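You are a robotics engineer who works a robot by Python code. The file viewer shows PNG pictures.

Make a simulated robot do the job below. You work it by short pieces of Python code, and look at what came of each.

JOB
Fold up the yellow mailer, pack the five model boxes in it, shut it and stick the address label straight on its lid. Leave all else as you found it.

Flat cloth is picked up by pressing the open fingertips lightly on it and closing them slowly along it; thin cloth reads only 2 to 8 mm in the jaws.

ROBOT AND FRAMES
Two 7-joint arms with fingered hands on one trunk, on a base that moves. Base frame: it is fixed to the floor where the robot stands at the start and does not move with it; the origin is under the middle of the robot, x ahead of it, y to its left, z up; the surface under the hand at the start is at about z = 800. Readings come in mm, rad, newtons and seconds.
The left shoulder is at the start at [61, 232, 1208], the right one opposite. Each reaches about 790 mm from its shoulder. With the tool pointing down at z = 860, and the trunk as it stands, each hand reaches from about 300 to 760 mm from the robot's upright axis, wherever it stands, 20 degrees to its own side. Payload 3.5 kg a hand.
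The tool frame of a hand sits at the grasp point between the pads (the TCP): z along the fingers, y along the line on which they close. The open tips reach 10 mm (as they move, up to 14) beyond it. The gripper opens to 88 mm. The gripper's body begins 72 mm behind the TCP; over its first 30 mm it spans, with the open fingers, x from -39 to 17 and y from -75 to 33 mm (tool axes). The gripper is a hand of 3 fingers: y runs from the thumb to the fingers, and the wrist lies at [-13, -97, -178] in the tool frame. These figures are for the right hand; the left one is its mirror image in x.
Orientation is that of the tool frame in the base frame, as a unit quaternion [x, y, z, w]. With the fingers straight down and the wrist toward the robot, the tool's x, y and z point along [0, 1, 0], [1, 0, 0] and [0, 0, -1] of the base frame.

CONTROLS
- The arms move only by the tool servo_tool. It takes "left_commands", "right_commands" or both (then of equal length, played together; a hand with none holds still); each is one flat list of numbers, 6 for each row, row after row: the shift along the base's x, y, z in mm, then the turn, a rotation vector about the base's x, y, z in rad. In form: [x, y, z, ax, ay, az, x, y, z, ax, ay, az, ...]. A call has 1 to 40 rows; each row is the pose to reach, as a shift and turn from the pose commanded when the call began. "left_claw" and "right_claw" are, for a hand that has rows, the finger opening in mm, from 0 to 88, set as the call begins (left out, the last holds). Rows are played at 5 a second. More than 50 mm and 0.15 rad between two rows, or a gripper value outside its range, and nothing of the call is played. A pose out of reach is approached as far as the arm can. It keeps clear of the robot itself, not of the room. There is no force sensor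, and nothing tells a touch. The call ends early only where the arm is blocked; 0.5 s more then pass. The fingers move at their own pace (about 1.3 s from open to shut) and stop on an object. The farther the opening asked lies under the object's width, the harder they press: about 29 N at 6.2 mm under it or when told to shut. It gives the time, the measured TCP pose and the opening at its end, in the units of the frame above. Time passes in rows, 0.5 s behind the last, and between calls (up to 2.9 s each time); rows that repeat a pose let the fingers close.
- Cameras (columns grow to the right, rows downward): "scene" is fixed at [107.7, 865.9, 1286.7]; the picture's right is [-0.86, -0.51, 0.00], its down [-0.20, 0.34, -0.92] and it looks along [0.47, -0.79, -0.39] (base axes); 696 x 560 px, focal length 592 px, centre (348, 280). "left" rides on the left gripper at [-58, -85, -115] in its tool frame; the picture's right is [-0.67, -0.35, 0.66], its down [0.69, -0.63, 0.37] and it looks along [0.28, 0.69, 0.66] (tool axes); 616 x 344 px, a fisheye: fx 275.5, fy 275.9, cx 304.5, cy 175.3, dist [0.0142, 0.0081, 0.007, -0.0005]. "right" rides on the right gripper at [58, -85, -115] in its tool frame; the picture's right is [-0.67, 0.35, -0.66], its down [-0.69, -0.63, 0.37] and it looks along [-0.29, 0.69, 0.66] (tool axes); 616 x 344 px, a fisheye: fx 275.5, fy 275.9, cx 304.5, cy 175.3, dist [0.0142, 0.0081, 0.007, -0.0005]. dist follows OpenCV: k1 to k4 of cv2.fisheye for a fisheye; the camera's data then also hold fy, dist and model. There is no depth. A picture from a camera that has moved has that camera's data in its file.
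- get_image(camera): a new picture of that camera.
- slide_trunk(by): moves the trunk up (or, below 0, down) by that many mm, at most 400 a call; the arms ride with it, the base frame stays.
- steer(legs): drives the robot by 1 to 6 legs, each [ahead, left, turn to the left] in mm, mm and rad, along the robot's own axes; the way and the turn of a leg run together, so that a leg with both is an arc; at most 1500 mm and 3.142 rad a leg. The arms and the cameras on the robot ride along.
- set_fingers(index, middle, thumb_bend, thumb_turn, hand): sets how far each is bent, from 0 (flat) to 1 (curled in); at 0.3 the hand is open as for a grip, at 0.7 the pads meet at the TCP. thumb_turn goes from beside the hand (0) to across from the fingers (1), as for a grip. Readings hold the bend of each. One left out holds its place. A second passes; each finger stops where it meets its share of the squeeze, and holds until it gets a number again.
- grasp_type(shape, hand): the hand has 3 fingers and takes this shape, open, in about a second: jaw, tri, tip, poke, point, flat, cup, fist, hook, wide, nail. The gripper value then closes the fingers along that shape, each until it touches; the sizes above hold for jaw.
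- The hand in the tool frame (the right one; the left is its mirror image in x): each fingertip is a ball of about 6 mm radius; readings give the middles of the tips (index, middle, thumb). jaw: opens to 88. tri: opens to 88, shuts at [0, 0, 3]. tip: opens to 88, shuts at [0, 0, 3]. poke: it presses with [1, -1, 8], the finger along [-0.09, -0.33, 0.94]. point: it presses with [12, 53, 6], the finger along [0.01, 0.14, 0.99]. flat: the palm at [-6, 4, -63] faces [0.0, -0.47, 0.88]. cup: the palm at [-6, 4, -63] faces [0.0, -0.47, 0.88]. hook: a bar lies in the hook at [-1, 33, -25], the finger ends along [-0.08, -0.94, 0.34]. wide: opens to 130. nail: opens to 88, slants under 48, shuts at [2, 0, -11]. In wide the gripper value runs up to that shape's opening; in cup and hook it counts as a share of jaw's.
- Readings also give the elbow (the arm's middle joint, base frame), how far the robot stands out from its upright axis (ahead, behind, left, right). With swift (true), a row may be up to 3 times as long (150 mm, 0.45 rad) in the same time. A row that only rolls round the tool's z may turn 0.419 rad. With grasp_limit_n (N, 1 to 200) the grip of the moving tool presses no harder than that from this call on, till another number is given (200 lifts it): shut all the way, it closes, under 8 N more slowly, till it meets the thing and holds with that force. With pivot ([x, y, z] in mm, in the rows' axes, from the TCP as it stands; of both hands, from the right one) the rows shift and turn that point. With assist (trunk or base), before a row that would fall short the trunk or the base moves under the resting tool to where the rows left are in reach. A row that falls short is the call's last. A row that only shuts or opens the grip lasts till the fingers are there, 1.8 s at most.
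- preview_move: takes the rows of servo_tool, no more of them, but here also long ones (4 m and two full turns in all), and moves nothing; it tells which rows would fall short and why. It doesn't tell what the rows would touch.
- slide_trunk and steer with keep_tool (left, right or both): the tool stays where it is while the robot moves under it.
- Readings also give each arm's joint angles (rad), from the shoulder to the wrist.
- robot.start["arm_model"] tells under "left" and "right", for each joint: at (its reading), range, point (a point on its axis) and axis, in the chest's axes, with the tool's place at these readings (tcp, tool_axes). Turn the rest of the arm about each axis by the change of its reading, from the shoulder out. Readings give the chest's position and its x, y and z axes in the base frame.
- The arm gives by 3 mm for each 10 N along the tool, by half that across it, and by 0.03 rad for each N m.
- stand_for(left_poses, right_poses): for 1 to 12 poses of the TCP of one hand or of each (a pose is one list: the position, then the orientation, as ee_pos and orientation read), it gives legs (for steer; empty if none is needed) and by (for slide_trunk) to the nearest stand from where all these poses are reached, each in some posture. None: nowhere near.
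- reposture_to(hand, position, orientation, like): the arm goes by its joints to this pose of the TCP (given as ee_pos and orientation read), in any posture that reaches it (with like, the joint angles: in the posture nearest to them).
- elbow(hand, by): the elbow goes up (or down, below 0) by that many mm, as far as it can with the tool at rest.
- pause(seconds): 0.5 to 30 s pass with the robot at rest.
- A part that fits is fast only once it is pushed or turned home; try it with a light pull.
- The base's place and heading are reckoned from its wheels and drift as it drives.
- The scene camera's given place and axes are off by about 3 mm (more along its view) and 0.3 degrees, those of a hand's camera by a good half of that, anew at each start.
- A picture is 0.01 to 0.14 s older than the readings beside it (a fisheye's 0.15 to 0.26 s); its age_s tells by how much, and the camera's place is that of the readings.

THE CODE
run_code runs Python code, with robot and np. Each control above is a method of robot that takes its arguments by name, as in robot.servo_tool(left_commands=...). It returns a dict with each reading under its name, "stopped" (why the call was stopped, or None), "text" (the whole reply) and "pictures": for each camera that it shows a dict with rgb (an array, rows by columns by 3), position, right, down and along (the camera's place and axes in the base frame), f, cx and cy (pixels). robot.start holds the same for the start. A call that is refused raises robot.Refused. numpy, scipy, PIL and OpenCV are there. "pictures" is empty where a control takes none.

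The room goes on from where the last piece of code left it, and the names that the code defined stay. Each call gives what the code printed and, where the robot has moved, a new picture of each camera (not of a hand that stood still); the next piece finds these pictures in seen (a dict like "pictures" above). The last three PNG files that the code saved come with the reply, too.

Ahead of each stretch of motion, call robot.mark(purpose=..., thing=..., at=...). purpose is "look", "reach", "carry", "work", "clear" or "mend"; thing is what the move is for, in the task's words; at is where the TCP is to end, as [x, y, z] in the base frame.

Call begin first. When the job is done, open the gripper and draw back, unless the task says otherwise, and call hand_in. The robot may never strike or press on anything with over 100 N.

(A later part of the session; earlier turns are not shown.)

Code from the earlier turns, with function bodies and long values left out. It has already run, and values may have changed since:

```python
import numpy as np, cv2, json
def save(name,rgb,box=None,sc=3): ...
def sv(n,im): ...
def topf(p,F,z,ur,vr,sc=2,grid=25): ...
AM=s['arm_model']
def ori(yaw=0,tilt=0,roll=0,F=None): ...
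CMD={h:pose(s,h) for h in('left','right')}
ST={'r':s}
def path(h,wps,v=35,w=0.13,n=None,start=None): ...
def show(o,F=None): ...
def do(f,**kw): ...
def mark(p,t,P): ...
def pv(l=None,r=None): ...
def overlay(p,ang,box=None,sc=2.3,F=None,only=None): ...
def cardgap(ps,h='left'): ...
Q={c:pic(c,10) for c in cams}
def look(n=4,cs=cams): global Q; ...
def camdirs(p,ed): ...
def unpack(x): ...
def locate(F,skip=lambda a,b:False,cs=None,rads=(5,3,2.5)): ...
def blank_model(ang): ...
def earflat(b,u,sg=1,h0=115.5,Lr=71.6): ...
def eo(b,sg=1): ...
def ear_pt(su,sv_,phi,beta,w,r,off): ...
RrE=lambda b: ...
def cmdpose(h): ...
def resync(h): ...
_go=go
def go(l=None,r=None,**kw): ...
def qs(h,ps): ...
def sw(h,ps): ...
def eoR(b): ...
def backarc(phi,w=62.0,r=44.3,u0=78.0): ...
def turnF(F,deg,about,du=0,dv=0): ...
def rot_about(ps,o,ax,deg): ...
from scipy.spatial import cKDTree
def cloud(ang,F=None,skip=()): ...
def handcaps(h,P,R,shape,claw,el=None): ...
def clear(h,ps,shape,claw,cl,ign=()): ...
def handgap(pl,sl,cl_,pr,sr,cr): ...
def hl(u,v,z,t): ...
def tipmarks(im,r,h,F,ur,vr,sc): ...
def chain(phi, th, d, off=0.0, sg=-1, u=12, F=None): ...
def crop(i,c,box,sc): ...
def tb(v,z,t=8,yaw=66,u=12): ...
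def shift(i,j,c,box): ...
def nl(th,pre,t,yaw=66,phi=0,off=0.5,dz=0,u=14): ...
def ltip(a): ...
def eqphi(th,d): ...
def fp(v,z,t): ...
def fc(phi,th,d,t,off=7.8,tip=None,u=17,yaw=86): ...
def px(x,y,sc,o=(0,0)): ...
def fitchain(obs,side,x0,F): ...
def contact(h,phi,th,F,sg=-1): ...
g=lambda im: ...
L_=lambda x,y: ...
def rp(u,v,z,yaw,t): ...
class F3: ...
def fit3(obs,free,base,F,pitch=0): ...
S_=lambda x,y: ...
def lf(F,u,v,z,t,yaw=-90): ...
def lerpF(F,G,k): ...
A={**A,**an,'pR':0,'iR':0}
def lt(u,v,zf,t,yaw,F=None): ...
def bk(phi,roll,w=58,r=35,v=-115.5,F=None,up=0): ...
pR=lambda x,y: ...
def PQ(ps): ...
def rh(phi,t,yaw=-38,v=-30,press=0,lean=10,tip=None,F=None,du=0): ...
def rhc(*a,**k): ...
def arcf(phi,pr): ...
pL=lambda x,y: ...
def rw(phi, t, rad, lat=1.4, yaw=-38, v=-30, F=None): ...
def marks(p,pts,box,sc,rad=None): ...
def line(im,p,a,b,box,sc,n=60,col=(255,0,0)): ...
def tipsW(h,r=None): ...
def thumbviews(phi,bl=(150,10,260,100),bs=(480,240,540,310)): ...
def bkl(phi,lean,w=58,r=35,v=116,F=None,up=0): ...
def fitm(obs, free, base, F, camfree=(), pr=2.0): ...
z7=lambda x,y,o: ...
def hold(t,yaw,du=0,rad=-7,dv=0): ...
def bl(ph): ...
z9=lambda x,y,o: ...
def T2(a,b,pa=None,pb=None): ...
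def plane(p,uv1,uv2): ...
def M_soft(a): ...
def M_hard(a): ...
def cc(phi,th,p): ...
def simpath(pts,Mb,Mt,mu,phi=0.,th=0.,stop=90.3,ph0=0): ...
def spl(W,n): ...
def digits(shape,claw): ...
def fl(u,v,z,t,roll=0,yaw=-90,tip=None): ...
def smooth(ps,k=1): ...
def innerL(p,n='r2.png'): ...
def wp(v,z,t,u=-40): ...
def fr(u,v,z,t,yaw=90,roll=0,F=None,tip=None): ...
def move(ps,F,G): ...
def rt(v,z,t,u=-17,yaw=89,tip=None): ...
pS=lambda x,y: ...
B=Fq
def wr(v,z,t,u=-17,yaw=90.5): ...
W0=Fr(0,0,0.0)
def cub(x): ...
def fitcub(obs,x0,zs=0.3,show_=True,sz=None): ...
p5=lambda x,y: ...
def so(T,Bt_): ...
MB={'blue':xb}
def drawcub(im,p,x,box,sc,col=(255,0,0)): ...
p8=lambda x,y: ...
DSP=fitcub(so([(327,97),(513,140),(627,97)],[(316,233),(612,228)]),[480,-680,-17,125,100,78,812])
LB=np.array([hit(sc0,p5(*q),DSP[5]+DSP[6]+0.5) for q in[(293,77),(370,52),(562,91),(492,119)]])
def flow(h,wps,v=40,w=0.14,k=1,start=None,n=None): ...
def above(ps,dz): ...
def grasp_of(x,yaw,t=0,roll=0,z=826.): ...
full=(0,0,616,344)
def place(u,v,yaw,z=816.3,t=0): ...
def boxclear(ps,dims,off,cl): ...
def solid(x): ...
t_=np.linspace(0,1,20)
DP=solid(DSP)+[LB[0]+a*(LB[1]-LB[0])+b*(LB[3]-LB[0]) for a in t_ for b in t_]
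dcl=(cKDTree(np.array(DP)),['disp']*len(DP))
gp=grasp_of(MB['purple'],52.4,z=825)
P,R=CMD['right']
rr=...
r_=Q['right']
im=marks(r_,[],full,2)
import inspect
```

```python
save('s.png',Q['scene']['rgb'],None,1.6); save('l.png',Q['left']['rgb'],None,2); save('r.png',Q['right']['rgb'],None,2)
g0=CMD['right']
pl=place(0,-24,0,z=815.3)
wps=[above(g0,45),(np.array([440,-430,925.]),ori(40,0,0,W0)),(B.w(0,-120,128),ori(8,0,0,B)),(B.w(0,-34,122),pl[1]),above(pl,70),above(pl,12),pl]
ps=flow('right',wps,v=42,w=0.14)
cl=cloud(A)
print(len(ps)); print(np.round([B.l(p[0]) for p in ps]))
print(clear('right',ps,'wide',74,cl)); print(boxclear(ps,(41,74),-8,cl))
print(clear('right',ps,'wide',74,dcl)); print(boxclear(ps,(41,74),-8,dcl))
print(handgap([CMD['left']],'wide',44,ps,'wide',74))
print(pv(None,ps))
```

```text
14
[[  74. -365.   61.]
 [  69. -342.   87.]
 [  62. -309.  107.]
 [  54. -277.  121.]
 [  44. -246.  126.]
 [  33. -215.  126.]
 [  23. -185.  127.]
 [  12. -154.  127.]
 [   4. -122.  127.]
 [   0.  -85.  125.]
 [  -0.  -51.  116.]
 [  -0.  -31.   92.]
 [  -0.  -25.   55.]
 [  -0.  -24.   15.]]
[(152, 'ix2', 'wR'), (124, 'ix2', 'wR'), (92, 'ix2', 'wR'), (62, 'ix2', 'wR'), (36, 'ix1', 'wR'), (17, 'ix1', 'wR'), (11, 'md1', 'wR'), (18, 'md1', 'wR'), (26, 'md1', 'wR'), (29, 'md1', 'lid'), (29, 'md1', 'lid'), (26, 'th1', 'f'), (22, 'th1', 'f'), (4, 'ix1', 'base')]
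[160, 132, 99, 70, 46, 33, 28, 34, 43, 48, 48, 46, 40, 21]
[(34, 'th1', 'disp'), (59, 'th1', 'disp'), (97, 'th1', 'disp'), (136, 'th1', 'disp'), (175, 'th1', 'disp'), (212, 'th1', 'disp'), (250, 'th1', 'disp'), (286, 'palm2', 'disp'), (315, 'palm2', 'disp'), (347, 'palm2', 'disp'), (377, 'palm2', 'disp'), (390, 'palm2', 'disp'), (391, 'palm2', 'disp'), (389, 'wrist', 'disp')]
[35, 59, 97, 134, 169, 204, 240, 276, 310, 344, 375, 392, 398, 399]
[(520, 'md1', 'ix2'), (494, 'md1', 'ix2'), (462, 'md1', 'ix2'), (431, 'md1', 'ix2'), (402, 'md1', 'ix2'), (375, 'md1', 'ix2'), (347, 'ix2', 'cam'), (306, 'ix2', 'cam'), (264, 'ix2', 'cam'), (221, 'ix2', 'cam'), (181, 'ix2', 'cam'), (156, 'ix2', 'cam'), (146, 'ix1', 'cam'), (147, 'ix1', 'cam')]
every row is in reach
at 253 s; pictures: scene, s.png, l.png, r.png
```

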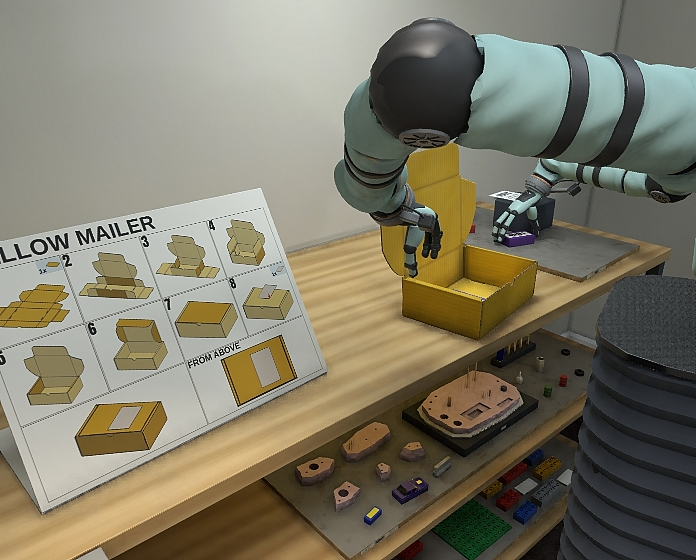

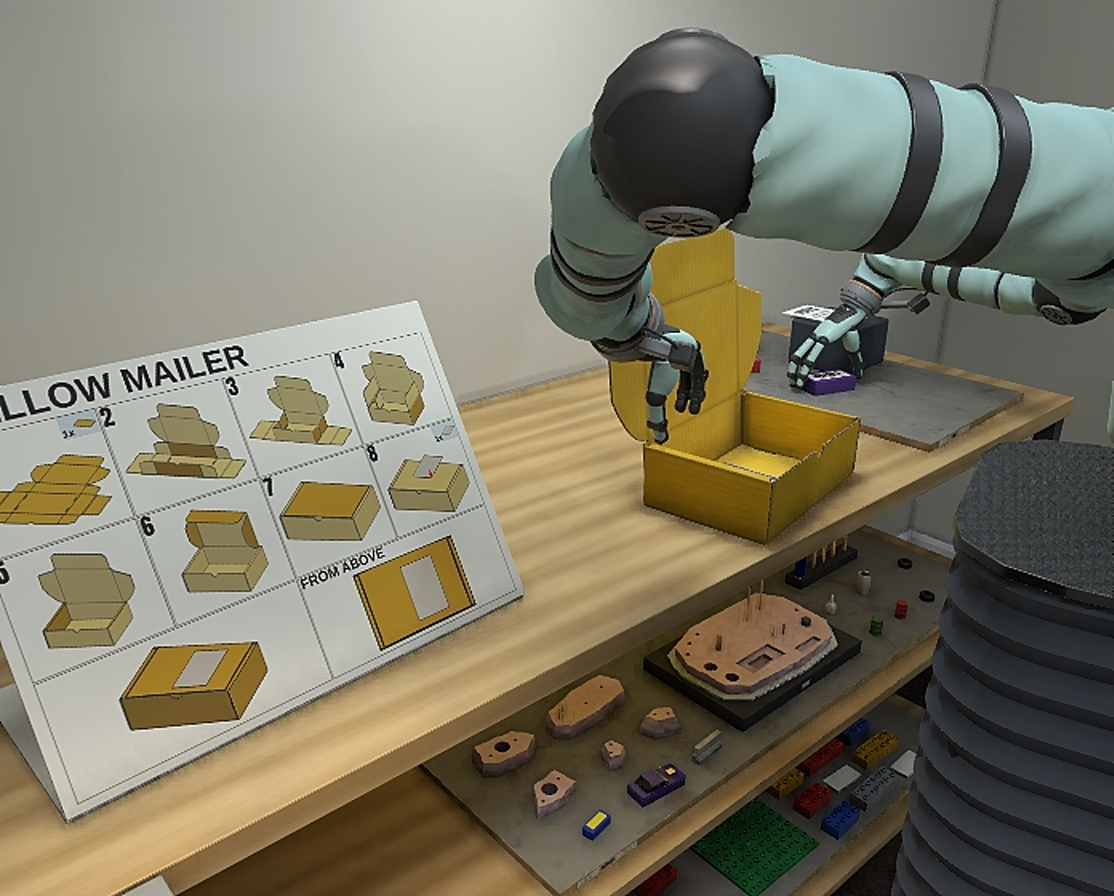

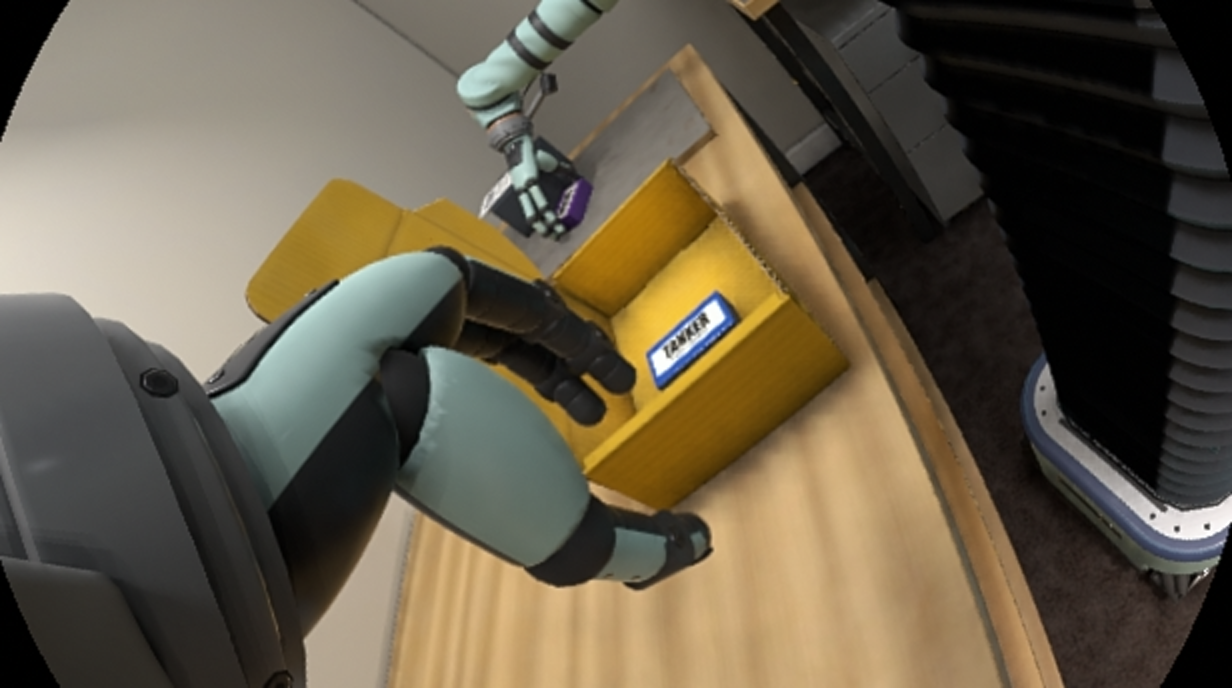

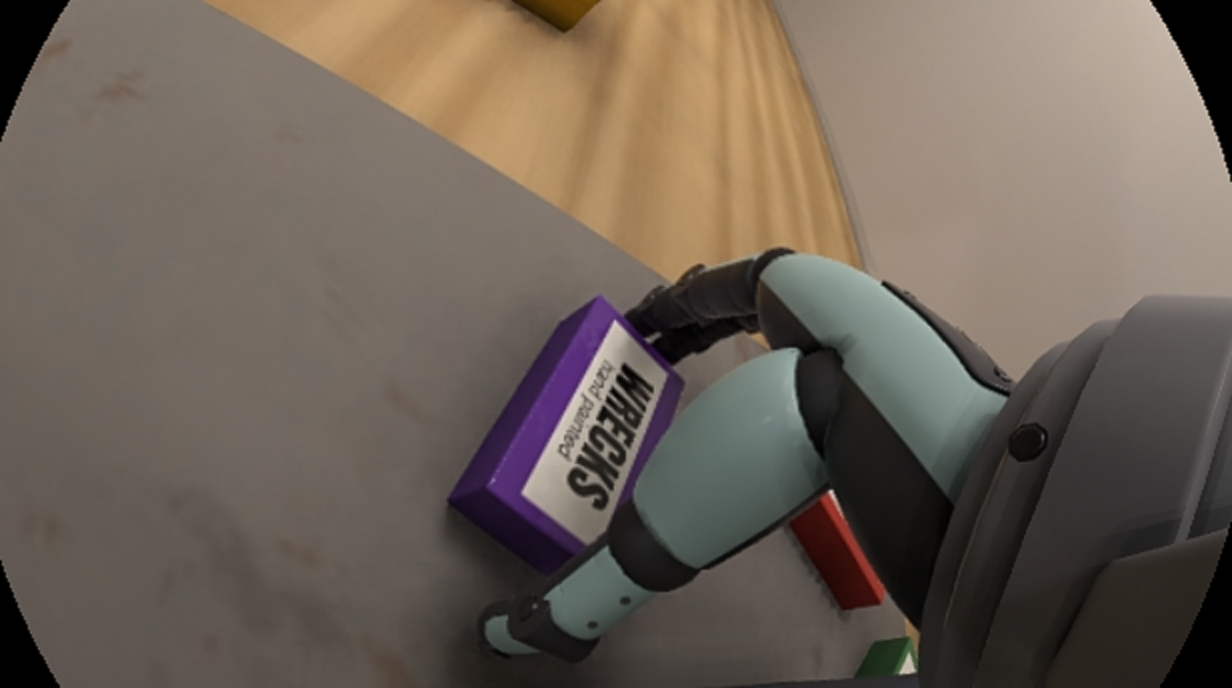

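```python
g0=CMD['right']
pl=place(0,-24,0,z=815.3)
wps=[above(g0,45),(np.array([425,-425,925.]),ori(38,0,0,W0)),(B.w(-6,-125,126),ori(8,0,0,B)),(B.w(-2,-34,120),pl[1]),above(pl,70),above(pl,12)]
ps=flow('right',wps,v=42,w=0.14)+[above(pl,3),pl]
print([c[0] for c in clear('right',ps,'wide',74,cl)],boxclear(ps,(41,74),-8,cl))
o=go(None,[g0],rc=0,grasp_limit_n=12)
if 68<o['right_grip_width']<78:
    mark('carry','purple model box',pl[0])
    o=go(None,ps)
```

```text
[151, 122, 90, 62, 38, 24, 21, 28, 33, 32, 29, 21, 16, 7, 4] [159, 130, 99, 72, 52, 41, 38, 45, 51, 51, 49, 40, 33, 24, 21]
t 254.8 stopped None
left tcp(box) [-25.8 231.9 166.8] err [-0.8 -3.1  1.8] [ 0.2 -0.  -0.2] w 43.6 wide [0.5, 0.51, 0.51, 1.0]
   tips tool [[-4.7, 28.3, 2.4], [9.3, 27.7, 2.9], [-0.2, -29.0, 2.5]] box [[-28.1, 203.4, 170.3], [-14.2, 205.1, 169.6], [-28.3, 259.6, 158.4]]
   q [1.667, 1.131, -1.794, 1.866, -0.686, 0.646, 1.66] elbow [290.7, 421.0, 1250.1]
right tcp(box) [  75.7 -375.1   23.8] err [ 0.1 -3.3 -1.2] [ 0.   0.1 -0.1] w 72.2 wide [0.39, 0.38, 0.35, 0.98]
   tips tool [[5.5, 39.6, 2.2], [-8.4, 40.5, 2.6], [0.2, -44.2, 3.5]] box [[90.3, -337.9, 21.6], [102.8, -343.9, 21.2], [53.8, -413.5, 20.3]]
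   q [0.346, 0.922, 0.183, 1.058, 1.976, -1.737, -0.817] elbow [140.2, -474.8, 1012.3]
chest [4.2, -1.3, 1184.1] [-1.4, 4.1, 0.002]
t 258.3 stopped None
left tcp(box) [-25.9 232.9 166.6] err [-0.9 -2.1  1.6] [ 0.1 -0.  -0.2] w 43.6 wide [0.5, 0.51, 0.51, 1.0]
   tips tool [[-4.7, 28.3, 2.4], [9.3, 27.7, 2.9], [-0.2, -29.0, 2.5]] box [[-28.2, 204.4, 170.1], [-14.3, 206.0, 169.5], [-28.4, 260.6, 158.2]]
   q [1.667, 1.131, -1.794, 1.866, -0.686, 0.646, 1.66] elbow [290.7, 421.0, 1250.1]
right tcp(box) [ -2.3 -22.8  15.5] err [-2.3  1.2  0.2] [ 0.2 -0.3  0.3] w 72.4 wide [0.4, 0.39, 0.35, 0.99]
   tips tool [[4.6, 39.1, 3.5], [-10.2, 39.7, 3.3], [-1.2, -44.3, 2.9]] box [[36.8, -18.0, 12.2], [37.5, -32.8, 12.4], [-46.6, -24.3, 12.4]]
   q [0.387, 0.641, -0.707, 2.124, 0.691, -1.857, 1.679] elbow [155.0, -396.1, 943.8]
chest [4.4, -0.2, 1183.5] [-1.4, 4.1, 0.002]
at 258 s; pictures: scene, right
```

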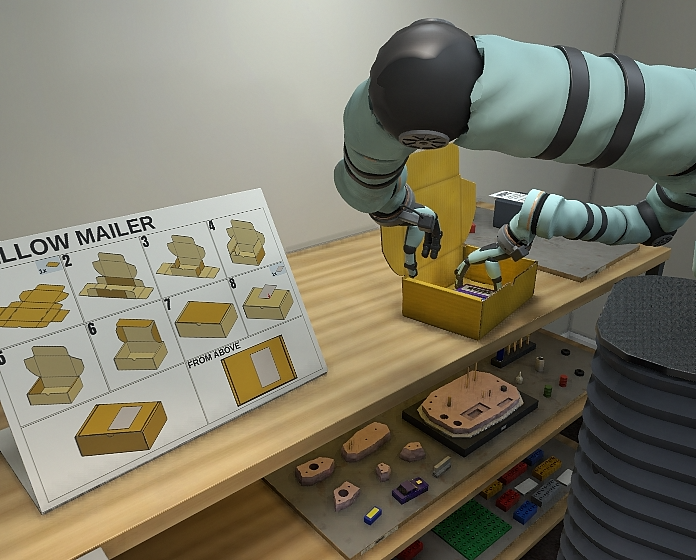

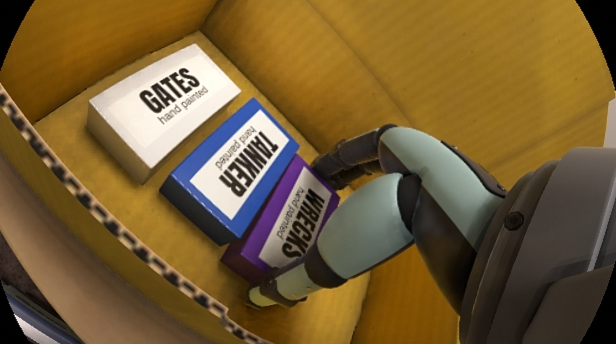

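```python
pl=CMD['right']
gr=grasp_of(MB['red'],-51.2,z=825.)
wps=[above(pl,50),(B.w(-4,-40,112),ori(-3,0,0,B)),(B.w(-4,-150,122),ori(-12,0,0,B)),(np.array([480,-440,915.]),ori(-36,0,0,W0)),above(gr,60),above(gr,12)]
ps=flow('right',wps,v=42,w=0.14)+[gr]
print(np.round([B.l(p[0]) for p in ps]))
print([c[0] for c in clear('right',ps,'wide',98,cl)]); print([c[0] for c in clear('right',ps,'wide',98,dcl)])
print(sw('right',ps)); print(pv(None,ps))
```

```text
[[  -1.  -26.   55.]
 [  -2.  -38.   89.]
 [  -4.  -63.  109.]
 [  -4.  -99.  117.]
 [   0. -137.  120.]
 [  15. -172.  120.]
 [  37. -204.  119.]
 [  60. -236.  118.]
 [  85. -267.  115.]
 [ 112. -295.  111.]
 [ 142. -320.  105.]
 [ 173. -343.   98.]
 [ 202. -366.   89.]
 [ 223. -381.   70.]
 [ 229. -386.   37.]
 [ 229. -386.   25.]]
[13, 19, 24, 25, 21, 15, 32, 55, 51, 34, 40, 64, 98, 123, 124, 123]
[390, 382, 360, 322, 281, 243, 209, 176, 146, 118, 93, 75, 72, 66, 59, 56]
[319. 299. 283. 273. 273. 287. 311. 339. 370. 404. 442. 480. 517. 546. 563. 567.]
every row is in reach
at 258 s; pictures: scene
```

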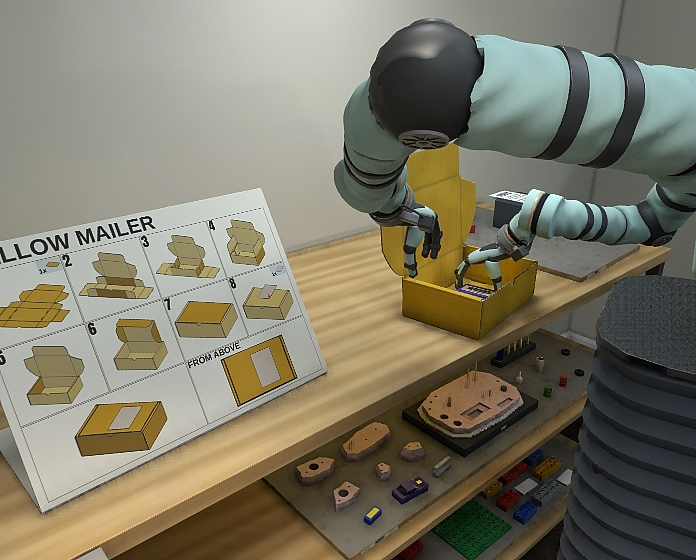

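```python
mark('clear','purple model box',ps[2][0])
o=go(None,[pl,pl]+ps[:3],rc=98,quiet=True) if False else None
mark('reach','red model box',gr[0])
o=go(None,[pl,pl]+ps,rc=98)
look(3)
im=overlay(Q['right'],A,None,2.0)
drawcub(im,Q['right'],MB['red'],full,2.0); drawcub(im,Q['right'],MB['green'],full,2.0)
sv('r.png',im); save('l.png',Q['left']['rgb'],None,2)
```

```text
t 263.3 stopped None
left tcp(box) [-26.1 233.2 165.9] err [-1.1 -1.8  0.9] [ 0.2 -0.  -0.2] w 43.6 wide [0.5, 0.51, 0.51, 1.0]
   tips tool [[-4.7, 28.3, 2.4], [9.3, 27.7, 2.9], [-0.2, -29.0, 2.5]] box [[-28.4, 204.7, 169.4], [-14.5, 206.3, 168.7], [-28.6, 260.9, 157.5]]
   q [1.667, 1.131, -1.794, 1.868, -0.686, 0.644, 1.66] elbow [288.6, 423.7, 1249.5]
right tcp(box) [ 229.4 -388.3   24.8] err [ 0.8 -2.3 -0.2] [0.2 0.1 0.1] w 98.0 wide [0.28, 0.27, 0.14, 0.98]
   tips tool [[4.9, 53.8, -0.5], [-9.0, 54.5, -0.4], [-0.4, -54.8, -1.0]] box [[272.3, -421.2, 25.1], [263.3, -431.9, 25.0], [188.9, -351.4, 26.0]]
   q [0.754, 0.789, -0.197, 0.826, 0.682, -1.25, 1.192] elbow [247.3, -421.6, 1034.3]
chest [4.1, -0.3, 1183.9] [-1.4, 4.1, 0.002]
at 263 s; pictures: scene, right, r.png, l.png
```

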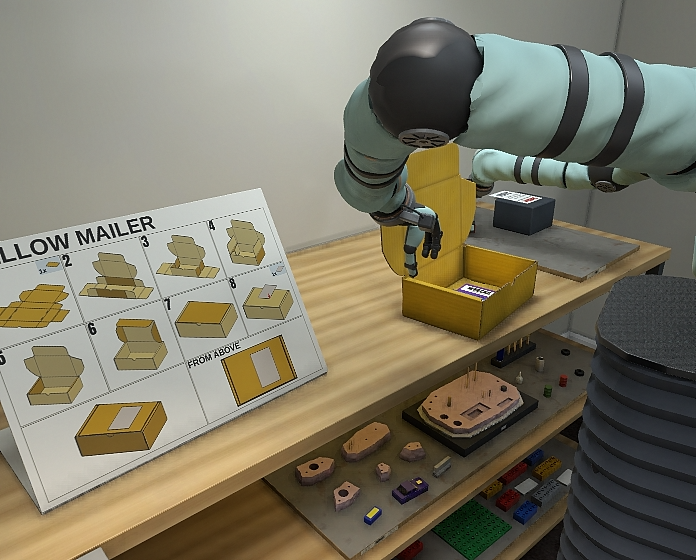

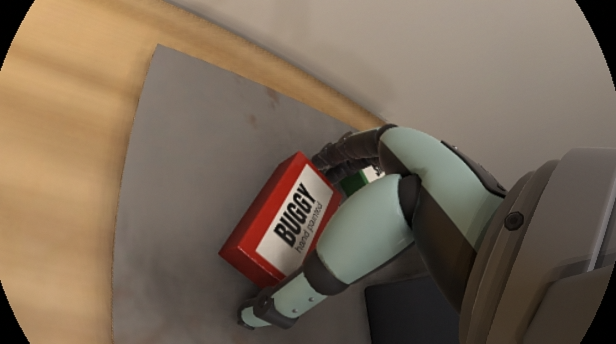

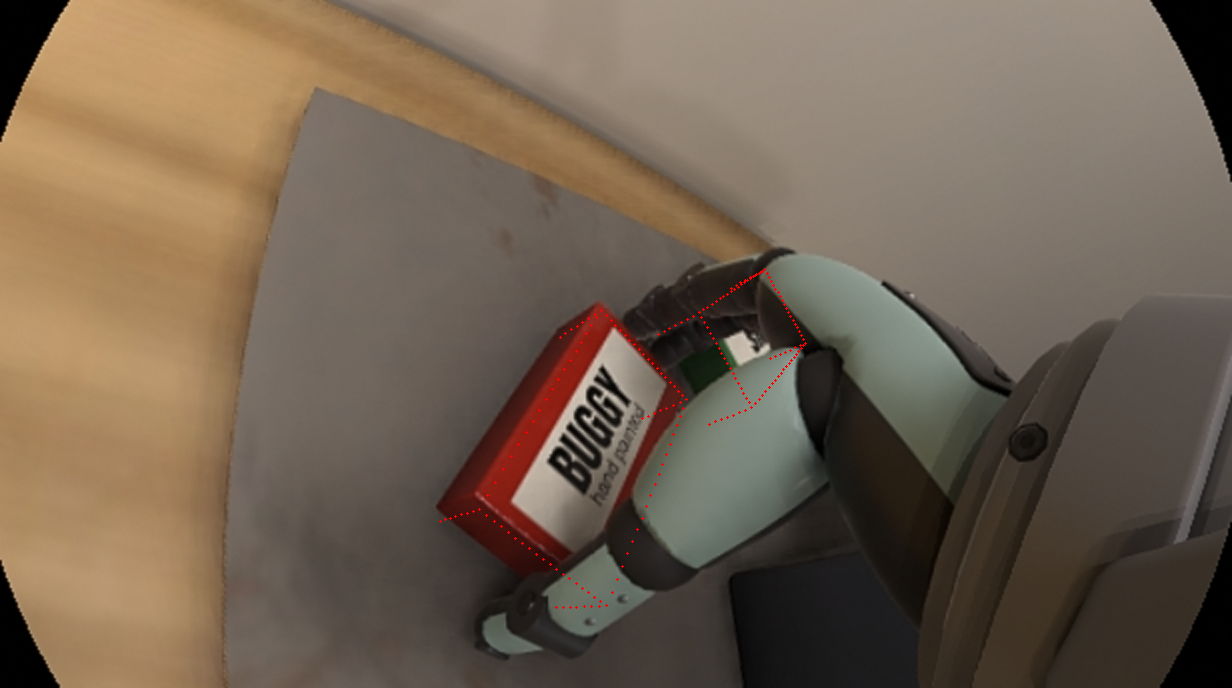

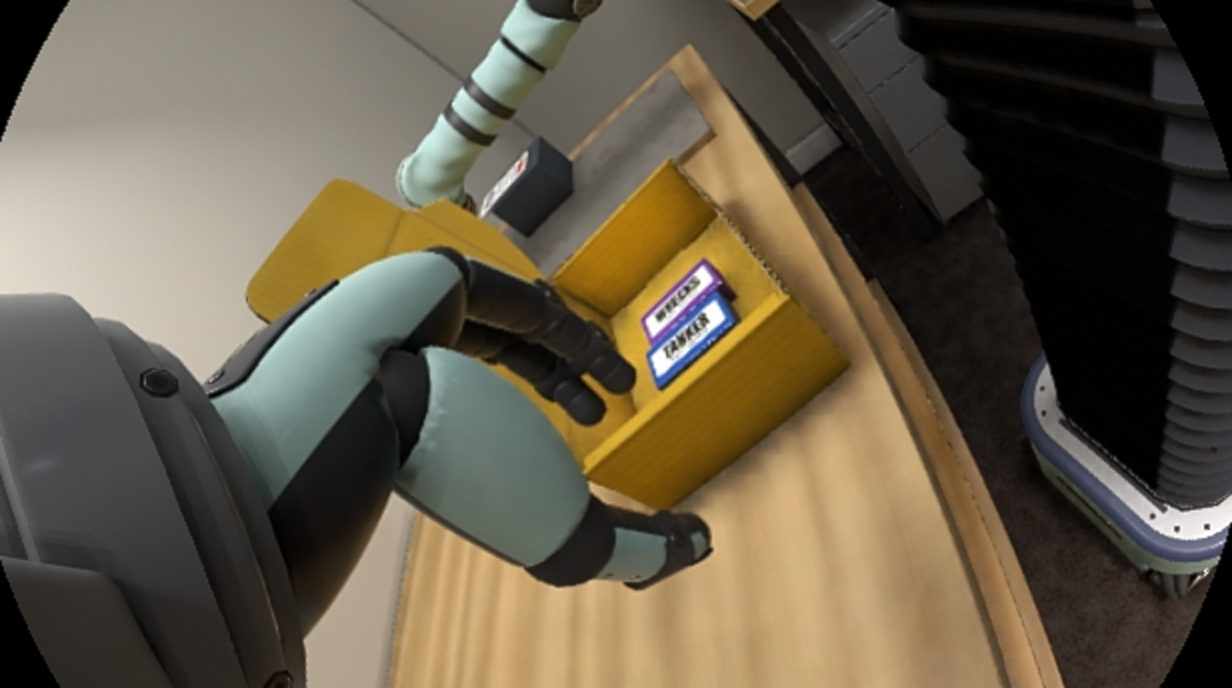

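```python
g0=CMD['right']
pl=place(1,-72,0,z=815.3)
wps=[above(g0,55),(np.array([478,-440,918.]),ori(-34,0,0,W0)),(B.w(-8,-160,126),ori(-10,0,0,B)),(B.w(-2,-80,118),pl[1]),above(pl,70),above(pl,12)]
ps=flow('right',wps,v=42,w=0.14)+[above(pl,3),pl]
c1=[c for c in clear('right',ps,'wide',74,cl)]; c2=boxclear(ps,(41,74),-8,cl)
print(c1,c2,boxclear(ps,(41,74),-8,dcl))
ok=min(c[0] for c in c1[:-2])>=6 and min(c2)>=8
if ok:
    o=go(None,[g0],rc=0,grasp_limit_n=12,quiet=True); print(o['right_grip_width'])
    if 68<o['right_grip_width']<78:
        mark('carry','red model box',pl[0])
        o=go(None,ps)
```

```text
[(124, 'wrist', 'wR'), (102, 'cam', 'wR'), (69, 'cam', 'wR'), (43, 'cam', 'wR'), (38, 'cam', 'wR'), (54, 'cam', 'wR'), (62, 'palm1', 'wR'), (40, 'ix2', 'wR'), (26, 'ix1', 'wR'), (32, 'ix1', 'wR'), (33, 'ix1', 'wR'), (21, 'md1', 'pR'), (20, 'md1', 'pR'), (14, 'palm2', 'pR'), (7, 'ix1', 'base'), (4, 'ix1', 'base')] [216, 191, 157, 123, 95, 75, 58, 36, 34, 49, 51, 33, 16, 17, 17, 17] [65, 65, 73, 95, 119, 144, 173, 204, 239, 276, 313, 340, 349, 351, 351, 351]
74.5
t 268.4 stopped None
left tcp(box) [-26.2 233.6 165.8] err [-1.2 -1.4  0.8] [ 0.2 -0.  -0.2] w 43.6 wide [0.5, 0.51, 0.51, 1.0]
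   tips tool [[-4.7, 28.3, 2.4], [9.3, 27.7, 2.9], [-0.2, -29.0, 2.5]] box [[-28.6, 205.2, 169.3], [-14.7, 206.8, 168.6], [-28.8, 261.4, 157.4]]
   q [1.667, 1.131, -1.794, 1.866, -0.686, 0.648, 1.66] elbow [294.9, 423.9, 1250.1]
right tcp(box) [  0.5 -71.2  16.1] err [-0.5  0.8  0.8] [ 0.  -0.2  0.3] w 74.0 wide [0.39, 0.39, 0.34, 0.98]
   tips tool [[5.5, 39.9, 4.8], [-9.3, 39.8, 2.8], [-0.7, -43.7, 3.1]] box [[40.4, -65.5, 11.4], [40.3, -80.3, 13.4], [-43.2, -72.2, 12.9]]
   q [0.265, 0.705, -0.555, 2.162, 0.696, -1.756, 1.522] elbow [117.7, -419.5, 949.0]
chest [3.3, -0.2, 1183.7] [-1.4, 4.1, 0.002]
at 268 s; pictures: scene, right
```

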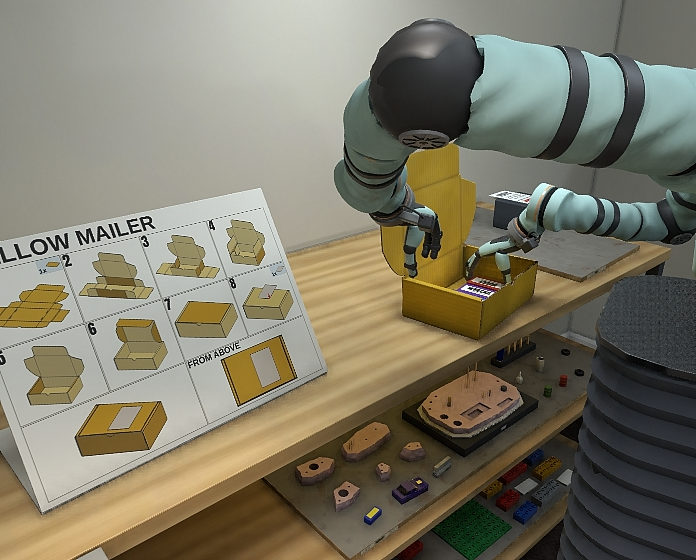

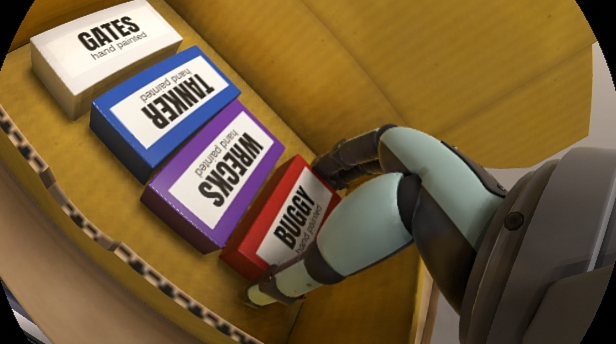

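```python
for t in (0,10,15,20,25):
    gg=grasp_of(MB['green'],-72.4,t=t,z=825.)
    s=robot.stand_for(right_poses=PQ([gg,above(gg,70)]))
    print(t,{k:s[k] for k in s if k in('legs','by')} , s['text'][:200].replace('\n',' | '), clear('right',[gg,above(gg,30),above(gg,70)],'wide',98,dcl),sw('right',[gg]))
gg=grasp_of(MB['green'],-72.4,t=15,z=825.)
print(pv(None,[gg]))
print(robot.start['text'][:3000])
```

```text
0 {'legs': [[0.0, -225.0, 0.0], [0.0, 0.0, 1.047]], 'by': -100.0} legs: [[0.0, -225.0, 0.0], [0.0, 0.0, 1.047]] | by: -100.0 [(31, 'palm2', 'disp'), (41, 'th3', 'disp'), (54, 'th1', 'disp')] [659.]
10 {'legs': [[0.0, -75.0, 0.0], [0.0, 0.0, 0.262]], 'by': -200.0} legs: [[0.0, -75.0, 0.0], [0.0, 0.0, 0.262]] | by: -200.0 [(26, 'palm2', 'disp'), (41, 'th3', 'disp'), (51, 'th2', 'disp')] [643.]
15 {'legs': [[0.0, -75.0, 0.0], [0.0, 0.0, 0.262]], 'by': -200.0} legs: [[0.0, -75.0, 0.0], [0.0, 0.0, 0.262]] | by: -200.0 [(24, 'palm2', 'disp'), (42, 'th3', 'disp'), (50, 'th2', 'disp')] [638.]
20 {'legs': [[0.0, -75.0, 0.0], [0.0, 0.0, 0.262]], 'by': -200.0} legs: [[0.0, -75.0, 0.0], [0.0, 0.0, 0.262]] | by: -200.0 [(23, 'palm2', 'disp'), (42, 'palm2', 'disp'), (49, 'th2', 'disp')] [634.]
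25 {'legs': [[0.0, -75.0, 0.0]], 'by': -200.0} legs: [[0.0, -75.0, 0.0]] | by: -200.0 [(23, 'palm2', 'disp'), (39, 'palm2', 'disp'), (48, 'th2', 'disp')] [632.]
right hand would fall short: row 1 (row 1: the arm is stretched; short by 46.0 mm and 0.105 rad; the last pose is in reach with the trunk moved by -150.0 mm; with assist the robot looks for a place from which the rows are in reach)
clock: 0.0
left_ee_pos: [465.1, -49.5, 1094.4]
left_orientation: [0.707, 0.707, 0.001, -0.001]
left_grip_width: 87.6
left_shape: jaw
left_bend: [0.3, 0.3, 0.3, 0.97]
left_fingertips: [[-4.6, 48.8, 1.8], [9.4, 50.2, 2.1], [-0.4, -49.5, 0.7]]
left_joint angles: [2.065, 0.588, -1.538, 1.799, -2.316, 1.635, -1.92]
left_elbow: [336.3, 246.6, 1331.6]
right_ee_pos: [305.2, -440.5, 1017.4]
right_orientation: [0.707, 0.707, 0.0, -0.001]
right_grip_width: 87.8
right_shape: jaw
right_bend: [0.3, 0.3, 0.3, 0.97]
right_fingertips: [[4.7, 50.0, 1.8], [-9.3, 50.9, 3.0], [-0.4, -49.8, 0.6]]
right_joint angles: [0.384, 2.55, -0.991, 2.409, 0.251, -0.014, 1.894]
right_elbow: [22.0, -429.9, 1419.1]
trunk travel left (down, up): [-260.0, 194.0]
robot x, y, heading: [-1.4, 4.1, 0.002]
stands out: [529.0, 230.0, 311.0, 516.0]
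chest position: [2.7, -1.8, 1184.4]
chest axes: [[0.9947, 0.0002, -0.1029], [0.0, 1.0, 0.0015], [0.1029, -0.0015, 0.9947]]
at 268 s; pictures: scene
```

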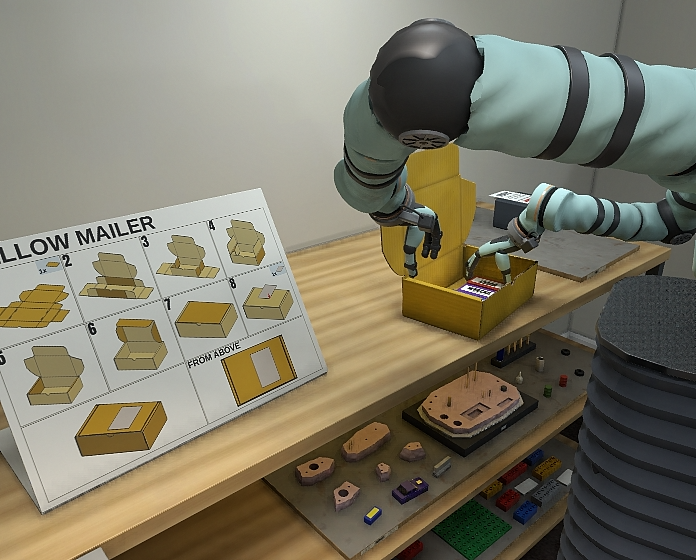

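```python
import re
def need(h,ps):
    t=pv(ps if h=='left' else None,ps if h=='right' else None)
    m=re.findall(r'short by ([\d.]+) mm|trunk moved by (-?[\d.]+)|(base[^;)]*)|(every row is in reach)',t); return [''.join(x) for x in m]
for t in (0,8,15,22,30):
    for dz in (0,70):
        gg=above(grasp_of(MB['green'],-72.4,t=t,z=825.),dz); print(t,dz,sw('right',[gg]),need('right',[gg]))
for d in (10,20,30,45):
    gg=grasp_of(MB['green']+np.r_[0.8*d,-0.6*d,0,0,0,0,0],-72.4,t=15,z=825.); print('further',d,sw('right',[gg]),need('right',[gg]))
```

```text
0 0 [659.] ['68.0', '-250.0']
0 70 [642.] ['51.0', '-100.0']
8 0 [646.] ['55.0', '-200.0']
8 70 [627.] ['35.0', '-200.0']
15 0 [638.] ['46.0', '-150.0']
15 70 [617.] ['24.0', '-150.0']
22 0 [633.] ['41.0', '-150.0']
22 70 [610.] ['15.0', '-100.0']
30 0 [631.] ['38.0', '-150.0']
30 70 [605.] ['10.0', '-100.0']
further 10 [647.] ['58.0', '-200.0']
further 20 [656.] ['68.0', '-200.0']
further 30 [666.] ['78.0', '-200.0']
further 45 [680.] ['94.0', '-250.0']
at 268 s; pictures: scene
```

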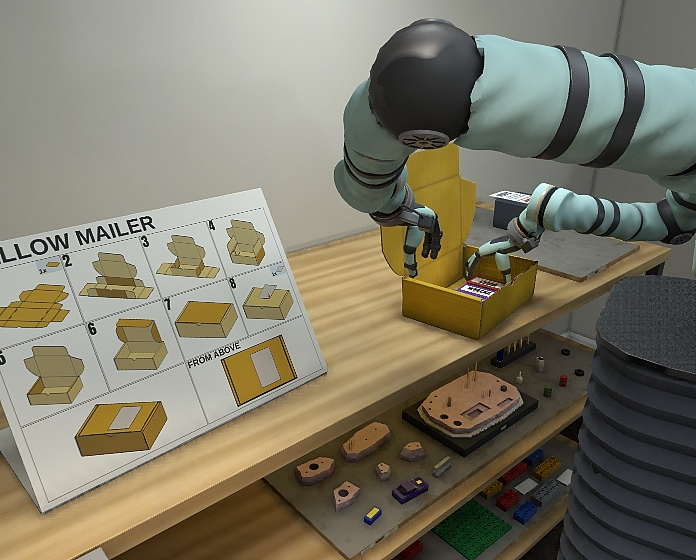

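```python
pl=CMD['right']
gg=grasp_of(MB['green'],-72.4,t=14,z=825.)
wait=(np.array([592,-585,912.]),ori(-66,12,0,W0))
wps=[above(pl,50),(B.w(-4,-84,112),ori(-3,0,0,B)),(B.w(-6,-165,122),ori(-14,2,0,B)),(np.array([480,-440,920.]),ori(-42,6,0,W0)),wait]
ps=flow('right',wps,v=42,w=0.14)
c1=clear('right',ps,'wide',98,cl); c2=clear('right',ps,'wide',98,dcl)
print([c[0] for c in c1],[c[0] for c in c2],sw('right',ps)); t=pv(None,ps); print(t)
if min(c[0] for c in c1)>=8 and min(c[0] for c in c2)>=20 and 'every row' in t:
    mark('reach','green model box',gg[0])
    o=go(None,[pl,pl]+ps,rc=98)
```

```text
[13, 16, 25, 24, 24, 42, 61, 47, 26, 32, 62, 98, 119] [343, 337, 313, 274, 235, 200, 169, 139, 111, 85, 65, 59, 54] [308. 288. 273. 268. 279. 302. 331. 361. 394. 429. 465. 503. 542.]
every row is in reach
t 272.8 stopped None
left tcp(box) [-26.3 233.  166.1] err [-1.3 -2.   1.1] [ 0.2 -0.  -0.2] w 43.6 wide [0.5, 0.51, 0.51, 1.0]
   tips tool [[-4.7, 28.3, 2.4], [9.3, 27.7, 2.9], [-0.2, -29.0, 2.5]] box [[-28.7, 204.5, 169.6], [-14.8, 206.2, 168.9], [-28.9, 260.8, 157.7]]
   q [1.669, 1.133, -1.796, 1.871, -0.686, 0.642, 1.662] elbow [291.6, 424.9, 1252.0]
right tcp(box) [ 227.1 -414.4  115.6] err [-1.8 -2.   3.6] [-0.1  0.1  0.3] w 93.5 wide [0.28, 0.27, 0.38, 0.97]
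   tips tool [[5.5, 50.4, 2.0], [-9.5, 55.0, -0.4], [-0.3, -55.8, -1.4]] box [[258.5, -453.3, 124.2], [248.1, -464.8, 127.5], [197.2, -368.4, 105.3]]
   q [0.74, 0.862, -0.185, 1.084, 0.569, -1.592, 1.618] elbow [235.8, -437.5, 1049.3]
chest [5.0, -0.7, 1184.0] [-1.4, 4.1, 0.002]
at 273 s; pictures: scene, right
```

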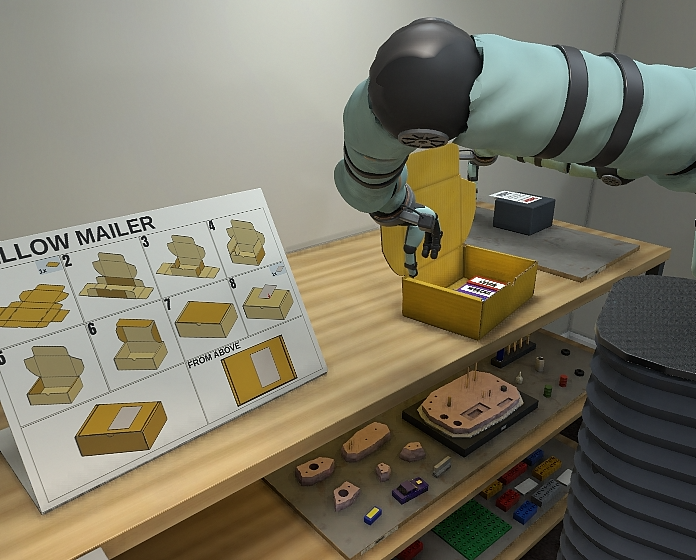

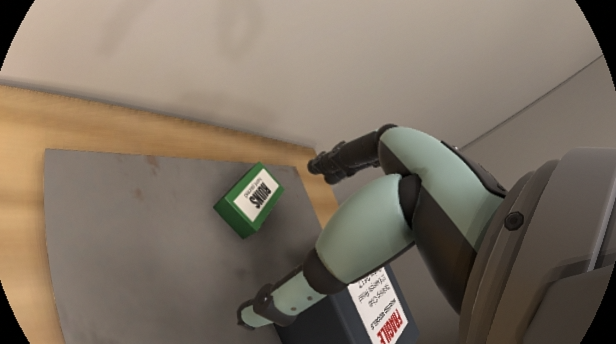

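```python
look(4); pg=Q['right']
bx=(190,140,310,260)
im=marks(pg,[],bx,7); drawcub(im,pg,MB['green'],bx,7); sv('r.png',im)
bx2=(270,230,440,344)
im=marks(pg,[list(p)+[885] if len(p)==2 else p for p in LB],bx2,6); drawcub(im,pg,DSP,bx2,6); sv('r2.png',im)
save('l.png',Q['left']['rgb'],None,2)
print(LB,DSP)
```

```text
[[ 562.61555194 -651.92902204  884.87405585]
 [ 543.21463836 -725.92879403  884.87405585]
 [ 431.7731487  -695.95817737  884.87405585]
 [ 448.96562968 -622.2784269   884.87405585]] [ 466.4087342  -662.39176579  -15.34674498  106.7683341   117.04633111   72.37408292  811.99997293]
at 273 s; pictures: r.png, r2.png, l.png
```

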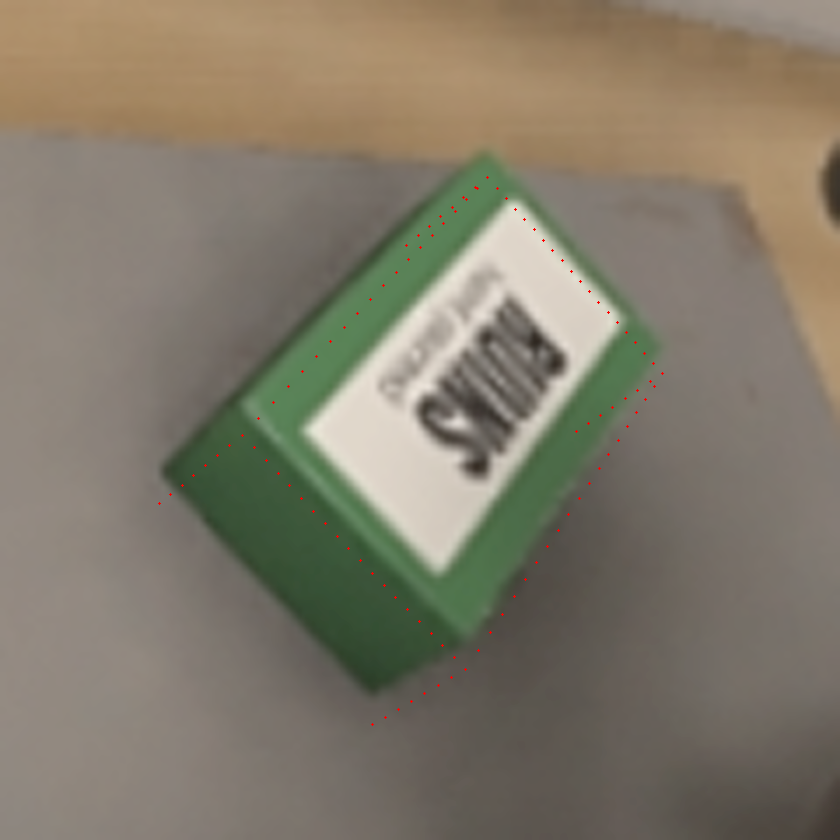

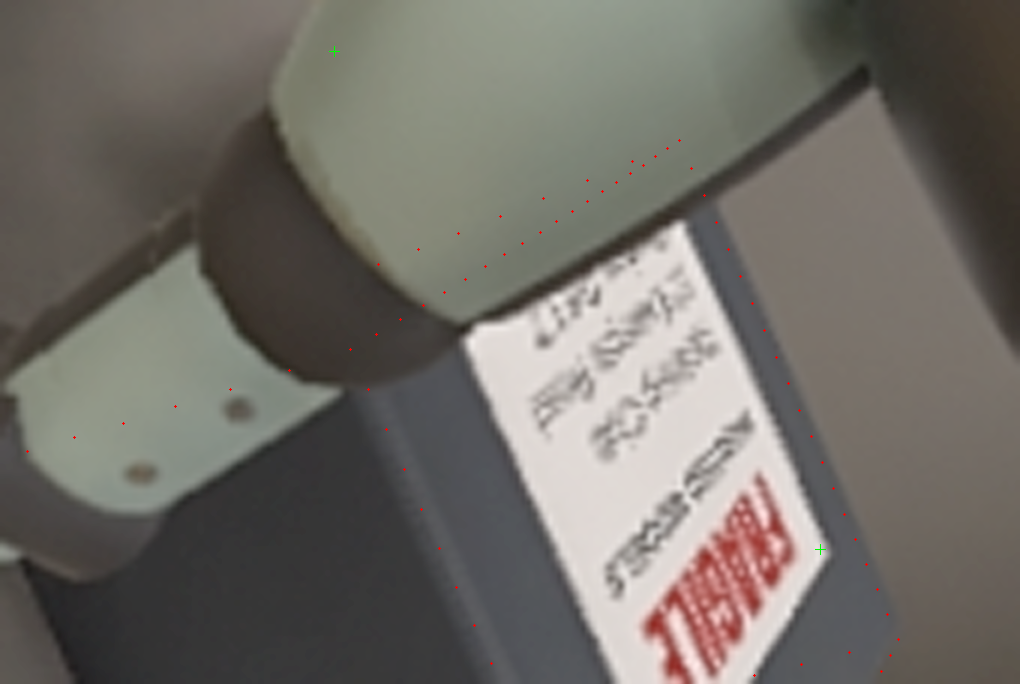

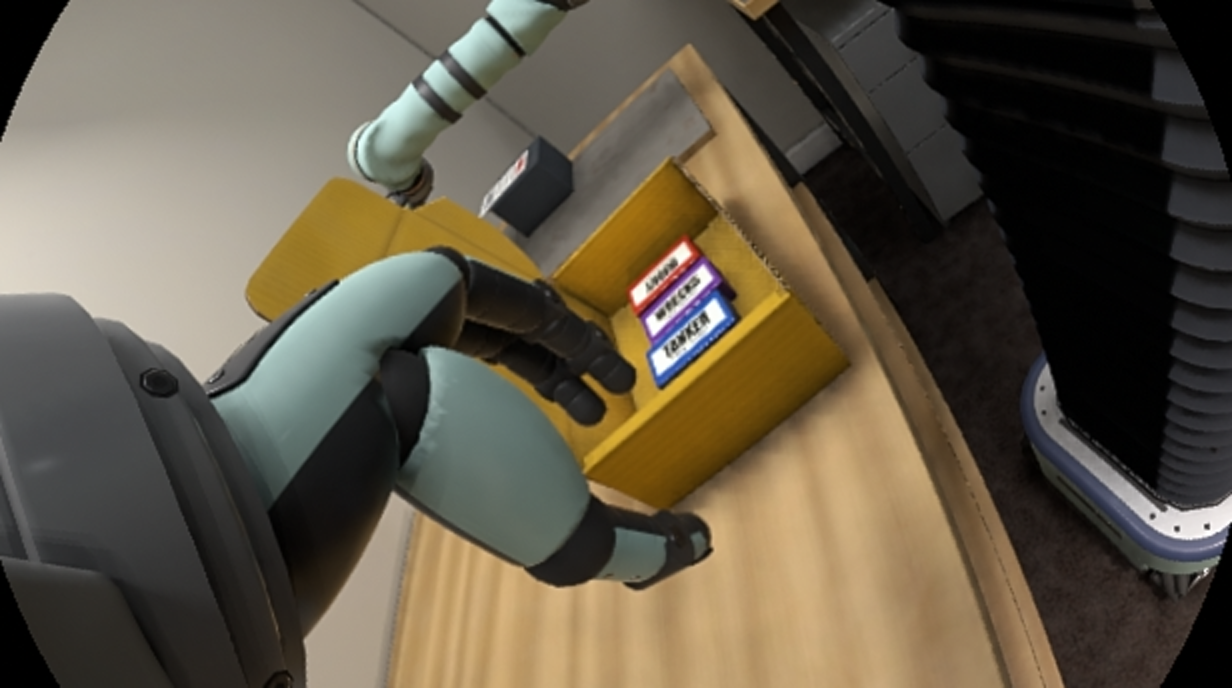

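```python
px=lambda x,y:(np.array([x,y])+.5)/7-.5+[190,140]
obs=[(pg,px(487,150),1),(pg,px(663,346),1),(pg,px(469,641),1),(pg,px(240,402),1),(pg,px(160,470),0),(pg,px(373,697),0)]
xg=fitcub(obs,MB['green'],sz=0.5); MB['green']=xg
gg=grasp_of(xg,xg[2],t=14,z=825.); print(sw('right',[gg]),need('right',[gg]))
mark('reach','green model box',gg[0])
o=do('slide_trunk',by=-190,keep_tool='both')
print(o['text'])
```

```text
[ 628.7 -669.9  -72.2   74.1   41.3   21.1  812. ] rms 0.34 [np.int64(2), np.int64(1), np.int64(0), np.int64(3), np.int64(7), np.int64(4)]
[641.] ['54.0', '-150.0']
t 277.2 stopped the arm was blocked; the commanded pose is now the measured one
left tcp(box) [-27.3 231.4 168.7] err [-2.3 -3.6  3.7] [ 0.2 -0.1 -0.2] w 43.6 wide [0.5, 0.51, 0.51, 1.0]
   tips tool [[-4.7, 28.3, 2.4], [9.3, 27.7, 2.9], [-0.2, -29.0, 2.5]] box [[-29.6, 202.9, 172.1], [-15.7, 204.5, 171.6], [-29.8, 259.1, 160.3]]
   q [2.447, 1.517, -1.667, 2.138, -0.794, 0.997, 2.105] elbow [290.2, 463.0, 1116.3]
right tcp(box) [ 225.5 -416.6  121.9] err [-3.4 -4.1  9.9] [-0.5 -0.8 -0. ] w 93.5 wide [0.28, 0.27, 0.38, 0.97]
   tips tool [[5.5, 50.4, 2.0], [-9.5, 55.0, -0.4], [-0.3, -55.8, -1.4]] box [[256.6, -455.6, 131.2], [246.0, -466.9, 134.5], [196.0, -370.5, 110.8]]
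   q [0.998, 1.157, 0.215, 1.557, 1.127, -2.403, 1.752] elbow [298.6, -483.6, 888.3]
chest [87.1, -0.3, 974.7] [-1.4, 4.2, 0.002]
clock: 277.2
left_ee_pos: [432.1, 89.2, 968.7]
left_orientation: [0.994, -0.031, -0.002, 0.103]
left_grip_width: 43.6
left_shape: wide
left_bend: [0.5, 0.51, 0.51, 1.0]
left_fingertips: [[-4.7, 28.3, 2.4], [9.3, 27.7, 2.9], [-0.2, -29.0, 2.5]]
left_joint angles: [2.447, 1.517, -1.667, 2.138, -0.794, 0.997, 2.105]
left_elbow: [290.2, 463.0, 1116.3]
right_ee_pos: [588.0, -588.6, 921.9]
right_orientation: [0.972, 0.206, 0.027, 0.109]
right_grip_width: 93.5
right_shape: wide
right_bend: [0.28, 0.27, 0.38, 0.97]
right_fingertips: [[5.5, 50.4, 2.0], [-9.5, 55.0, -0.4], [-0.3, -55.8, -1.4]]
right_joint angles: [0.998, 1.157, 0.215, 1.557, 1.127, -2.403, 1.752]
right_elbow: [298.6, -483.6, 888.3]
trunk travel left (down, up): [-72.0, 383.0]
robot x, y, heading: [-1.4, 4.2, 0.002]
stands out: [621.0, 245.0, 530.0, 654.0]
chest position: [87.1, -0.3, 974.7]
chest axes: [[0.926, 0.0004, -0.3774], [-0.0003, 1.0, 0.0004], [0.3774, -0.0003, 0.926]]
stopped: the arm was blocked; the commanded pose is now the measured one
at 277 s; pictures: scene, right
```

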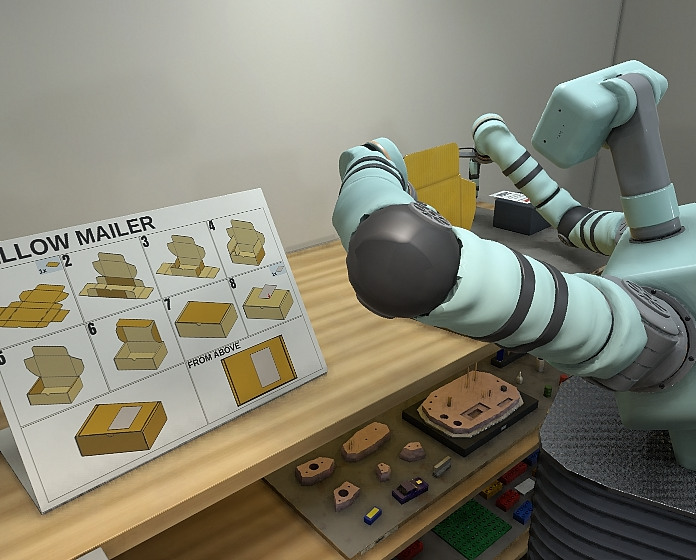

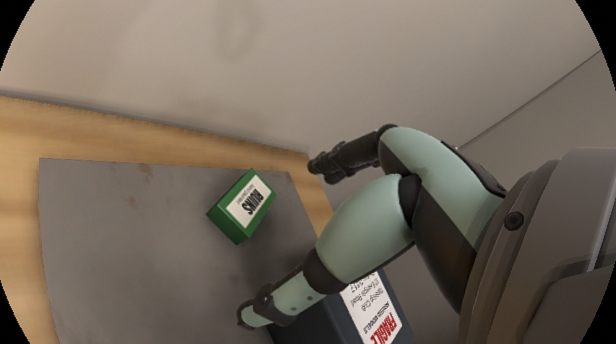

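```python
look(3)
print(np.round(np.array(AM['right']['range']),2).tolist()); print(np.round(np.array(AM['left']['range']),2).tolist())
el=np.array(ST['r']['right_elbow'])
sv('s.png',marks(Q['scene'],[el,[el[0],el[1],812]],(460,100,696,300),5,rad=45))
sv('l.png',marks(Q['left'],[el,[el[0],el[1],812]],(200,0,500,200),4,rad=45))
sv('l2.png',overlay(Q['left'],A,None,2))
```

```text
[[-1.15, 2.97], [-0.4, 2.57], [-2.57, 2.57], [0.03, 2.51], [-2.86, 2.86], [-2.86, 2.86], [-3.0, 3.0]]
[[-1.15, 2.97], [-0.4, 2.57], [-2.57, 2.57], [0.03, 2.51], [-2.86, 2.86], [-2.86, 2.86], [-3.0, 3.0]]
at 277 s; pictures: s.png, l.png, l2.png
```

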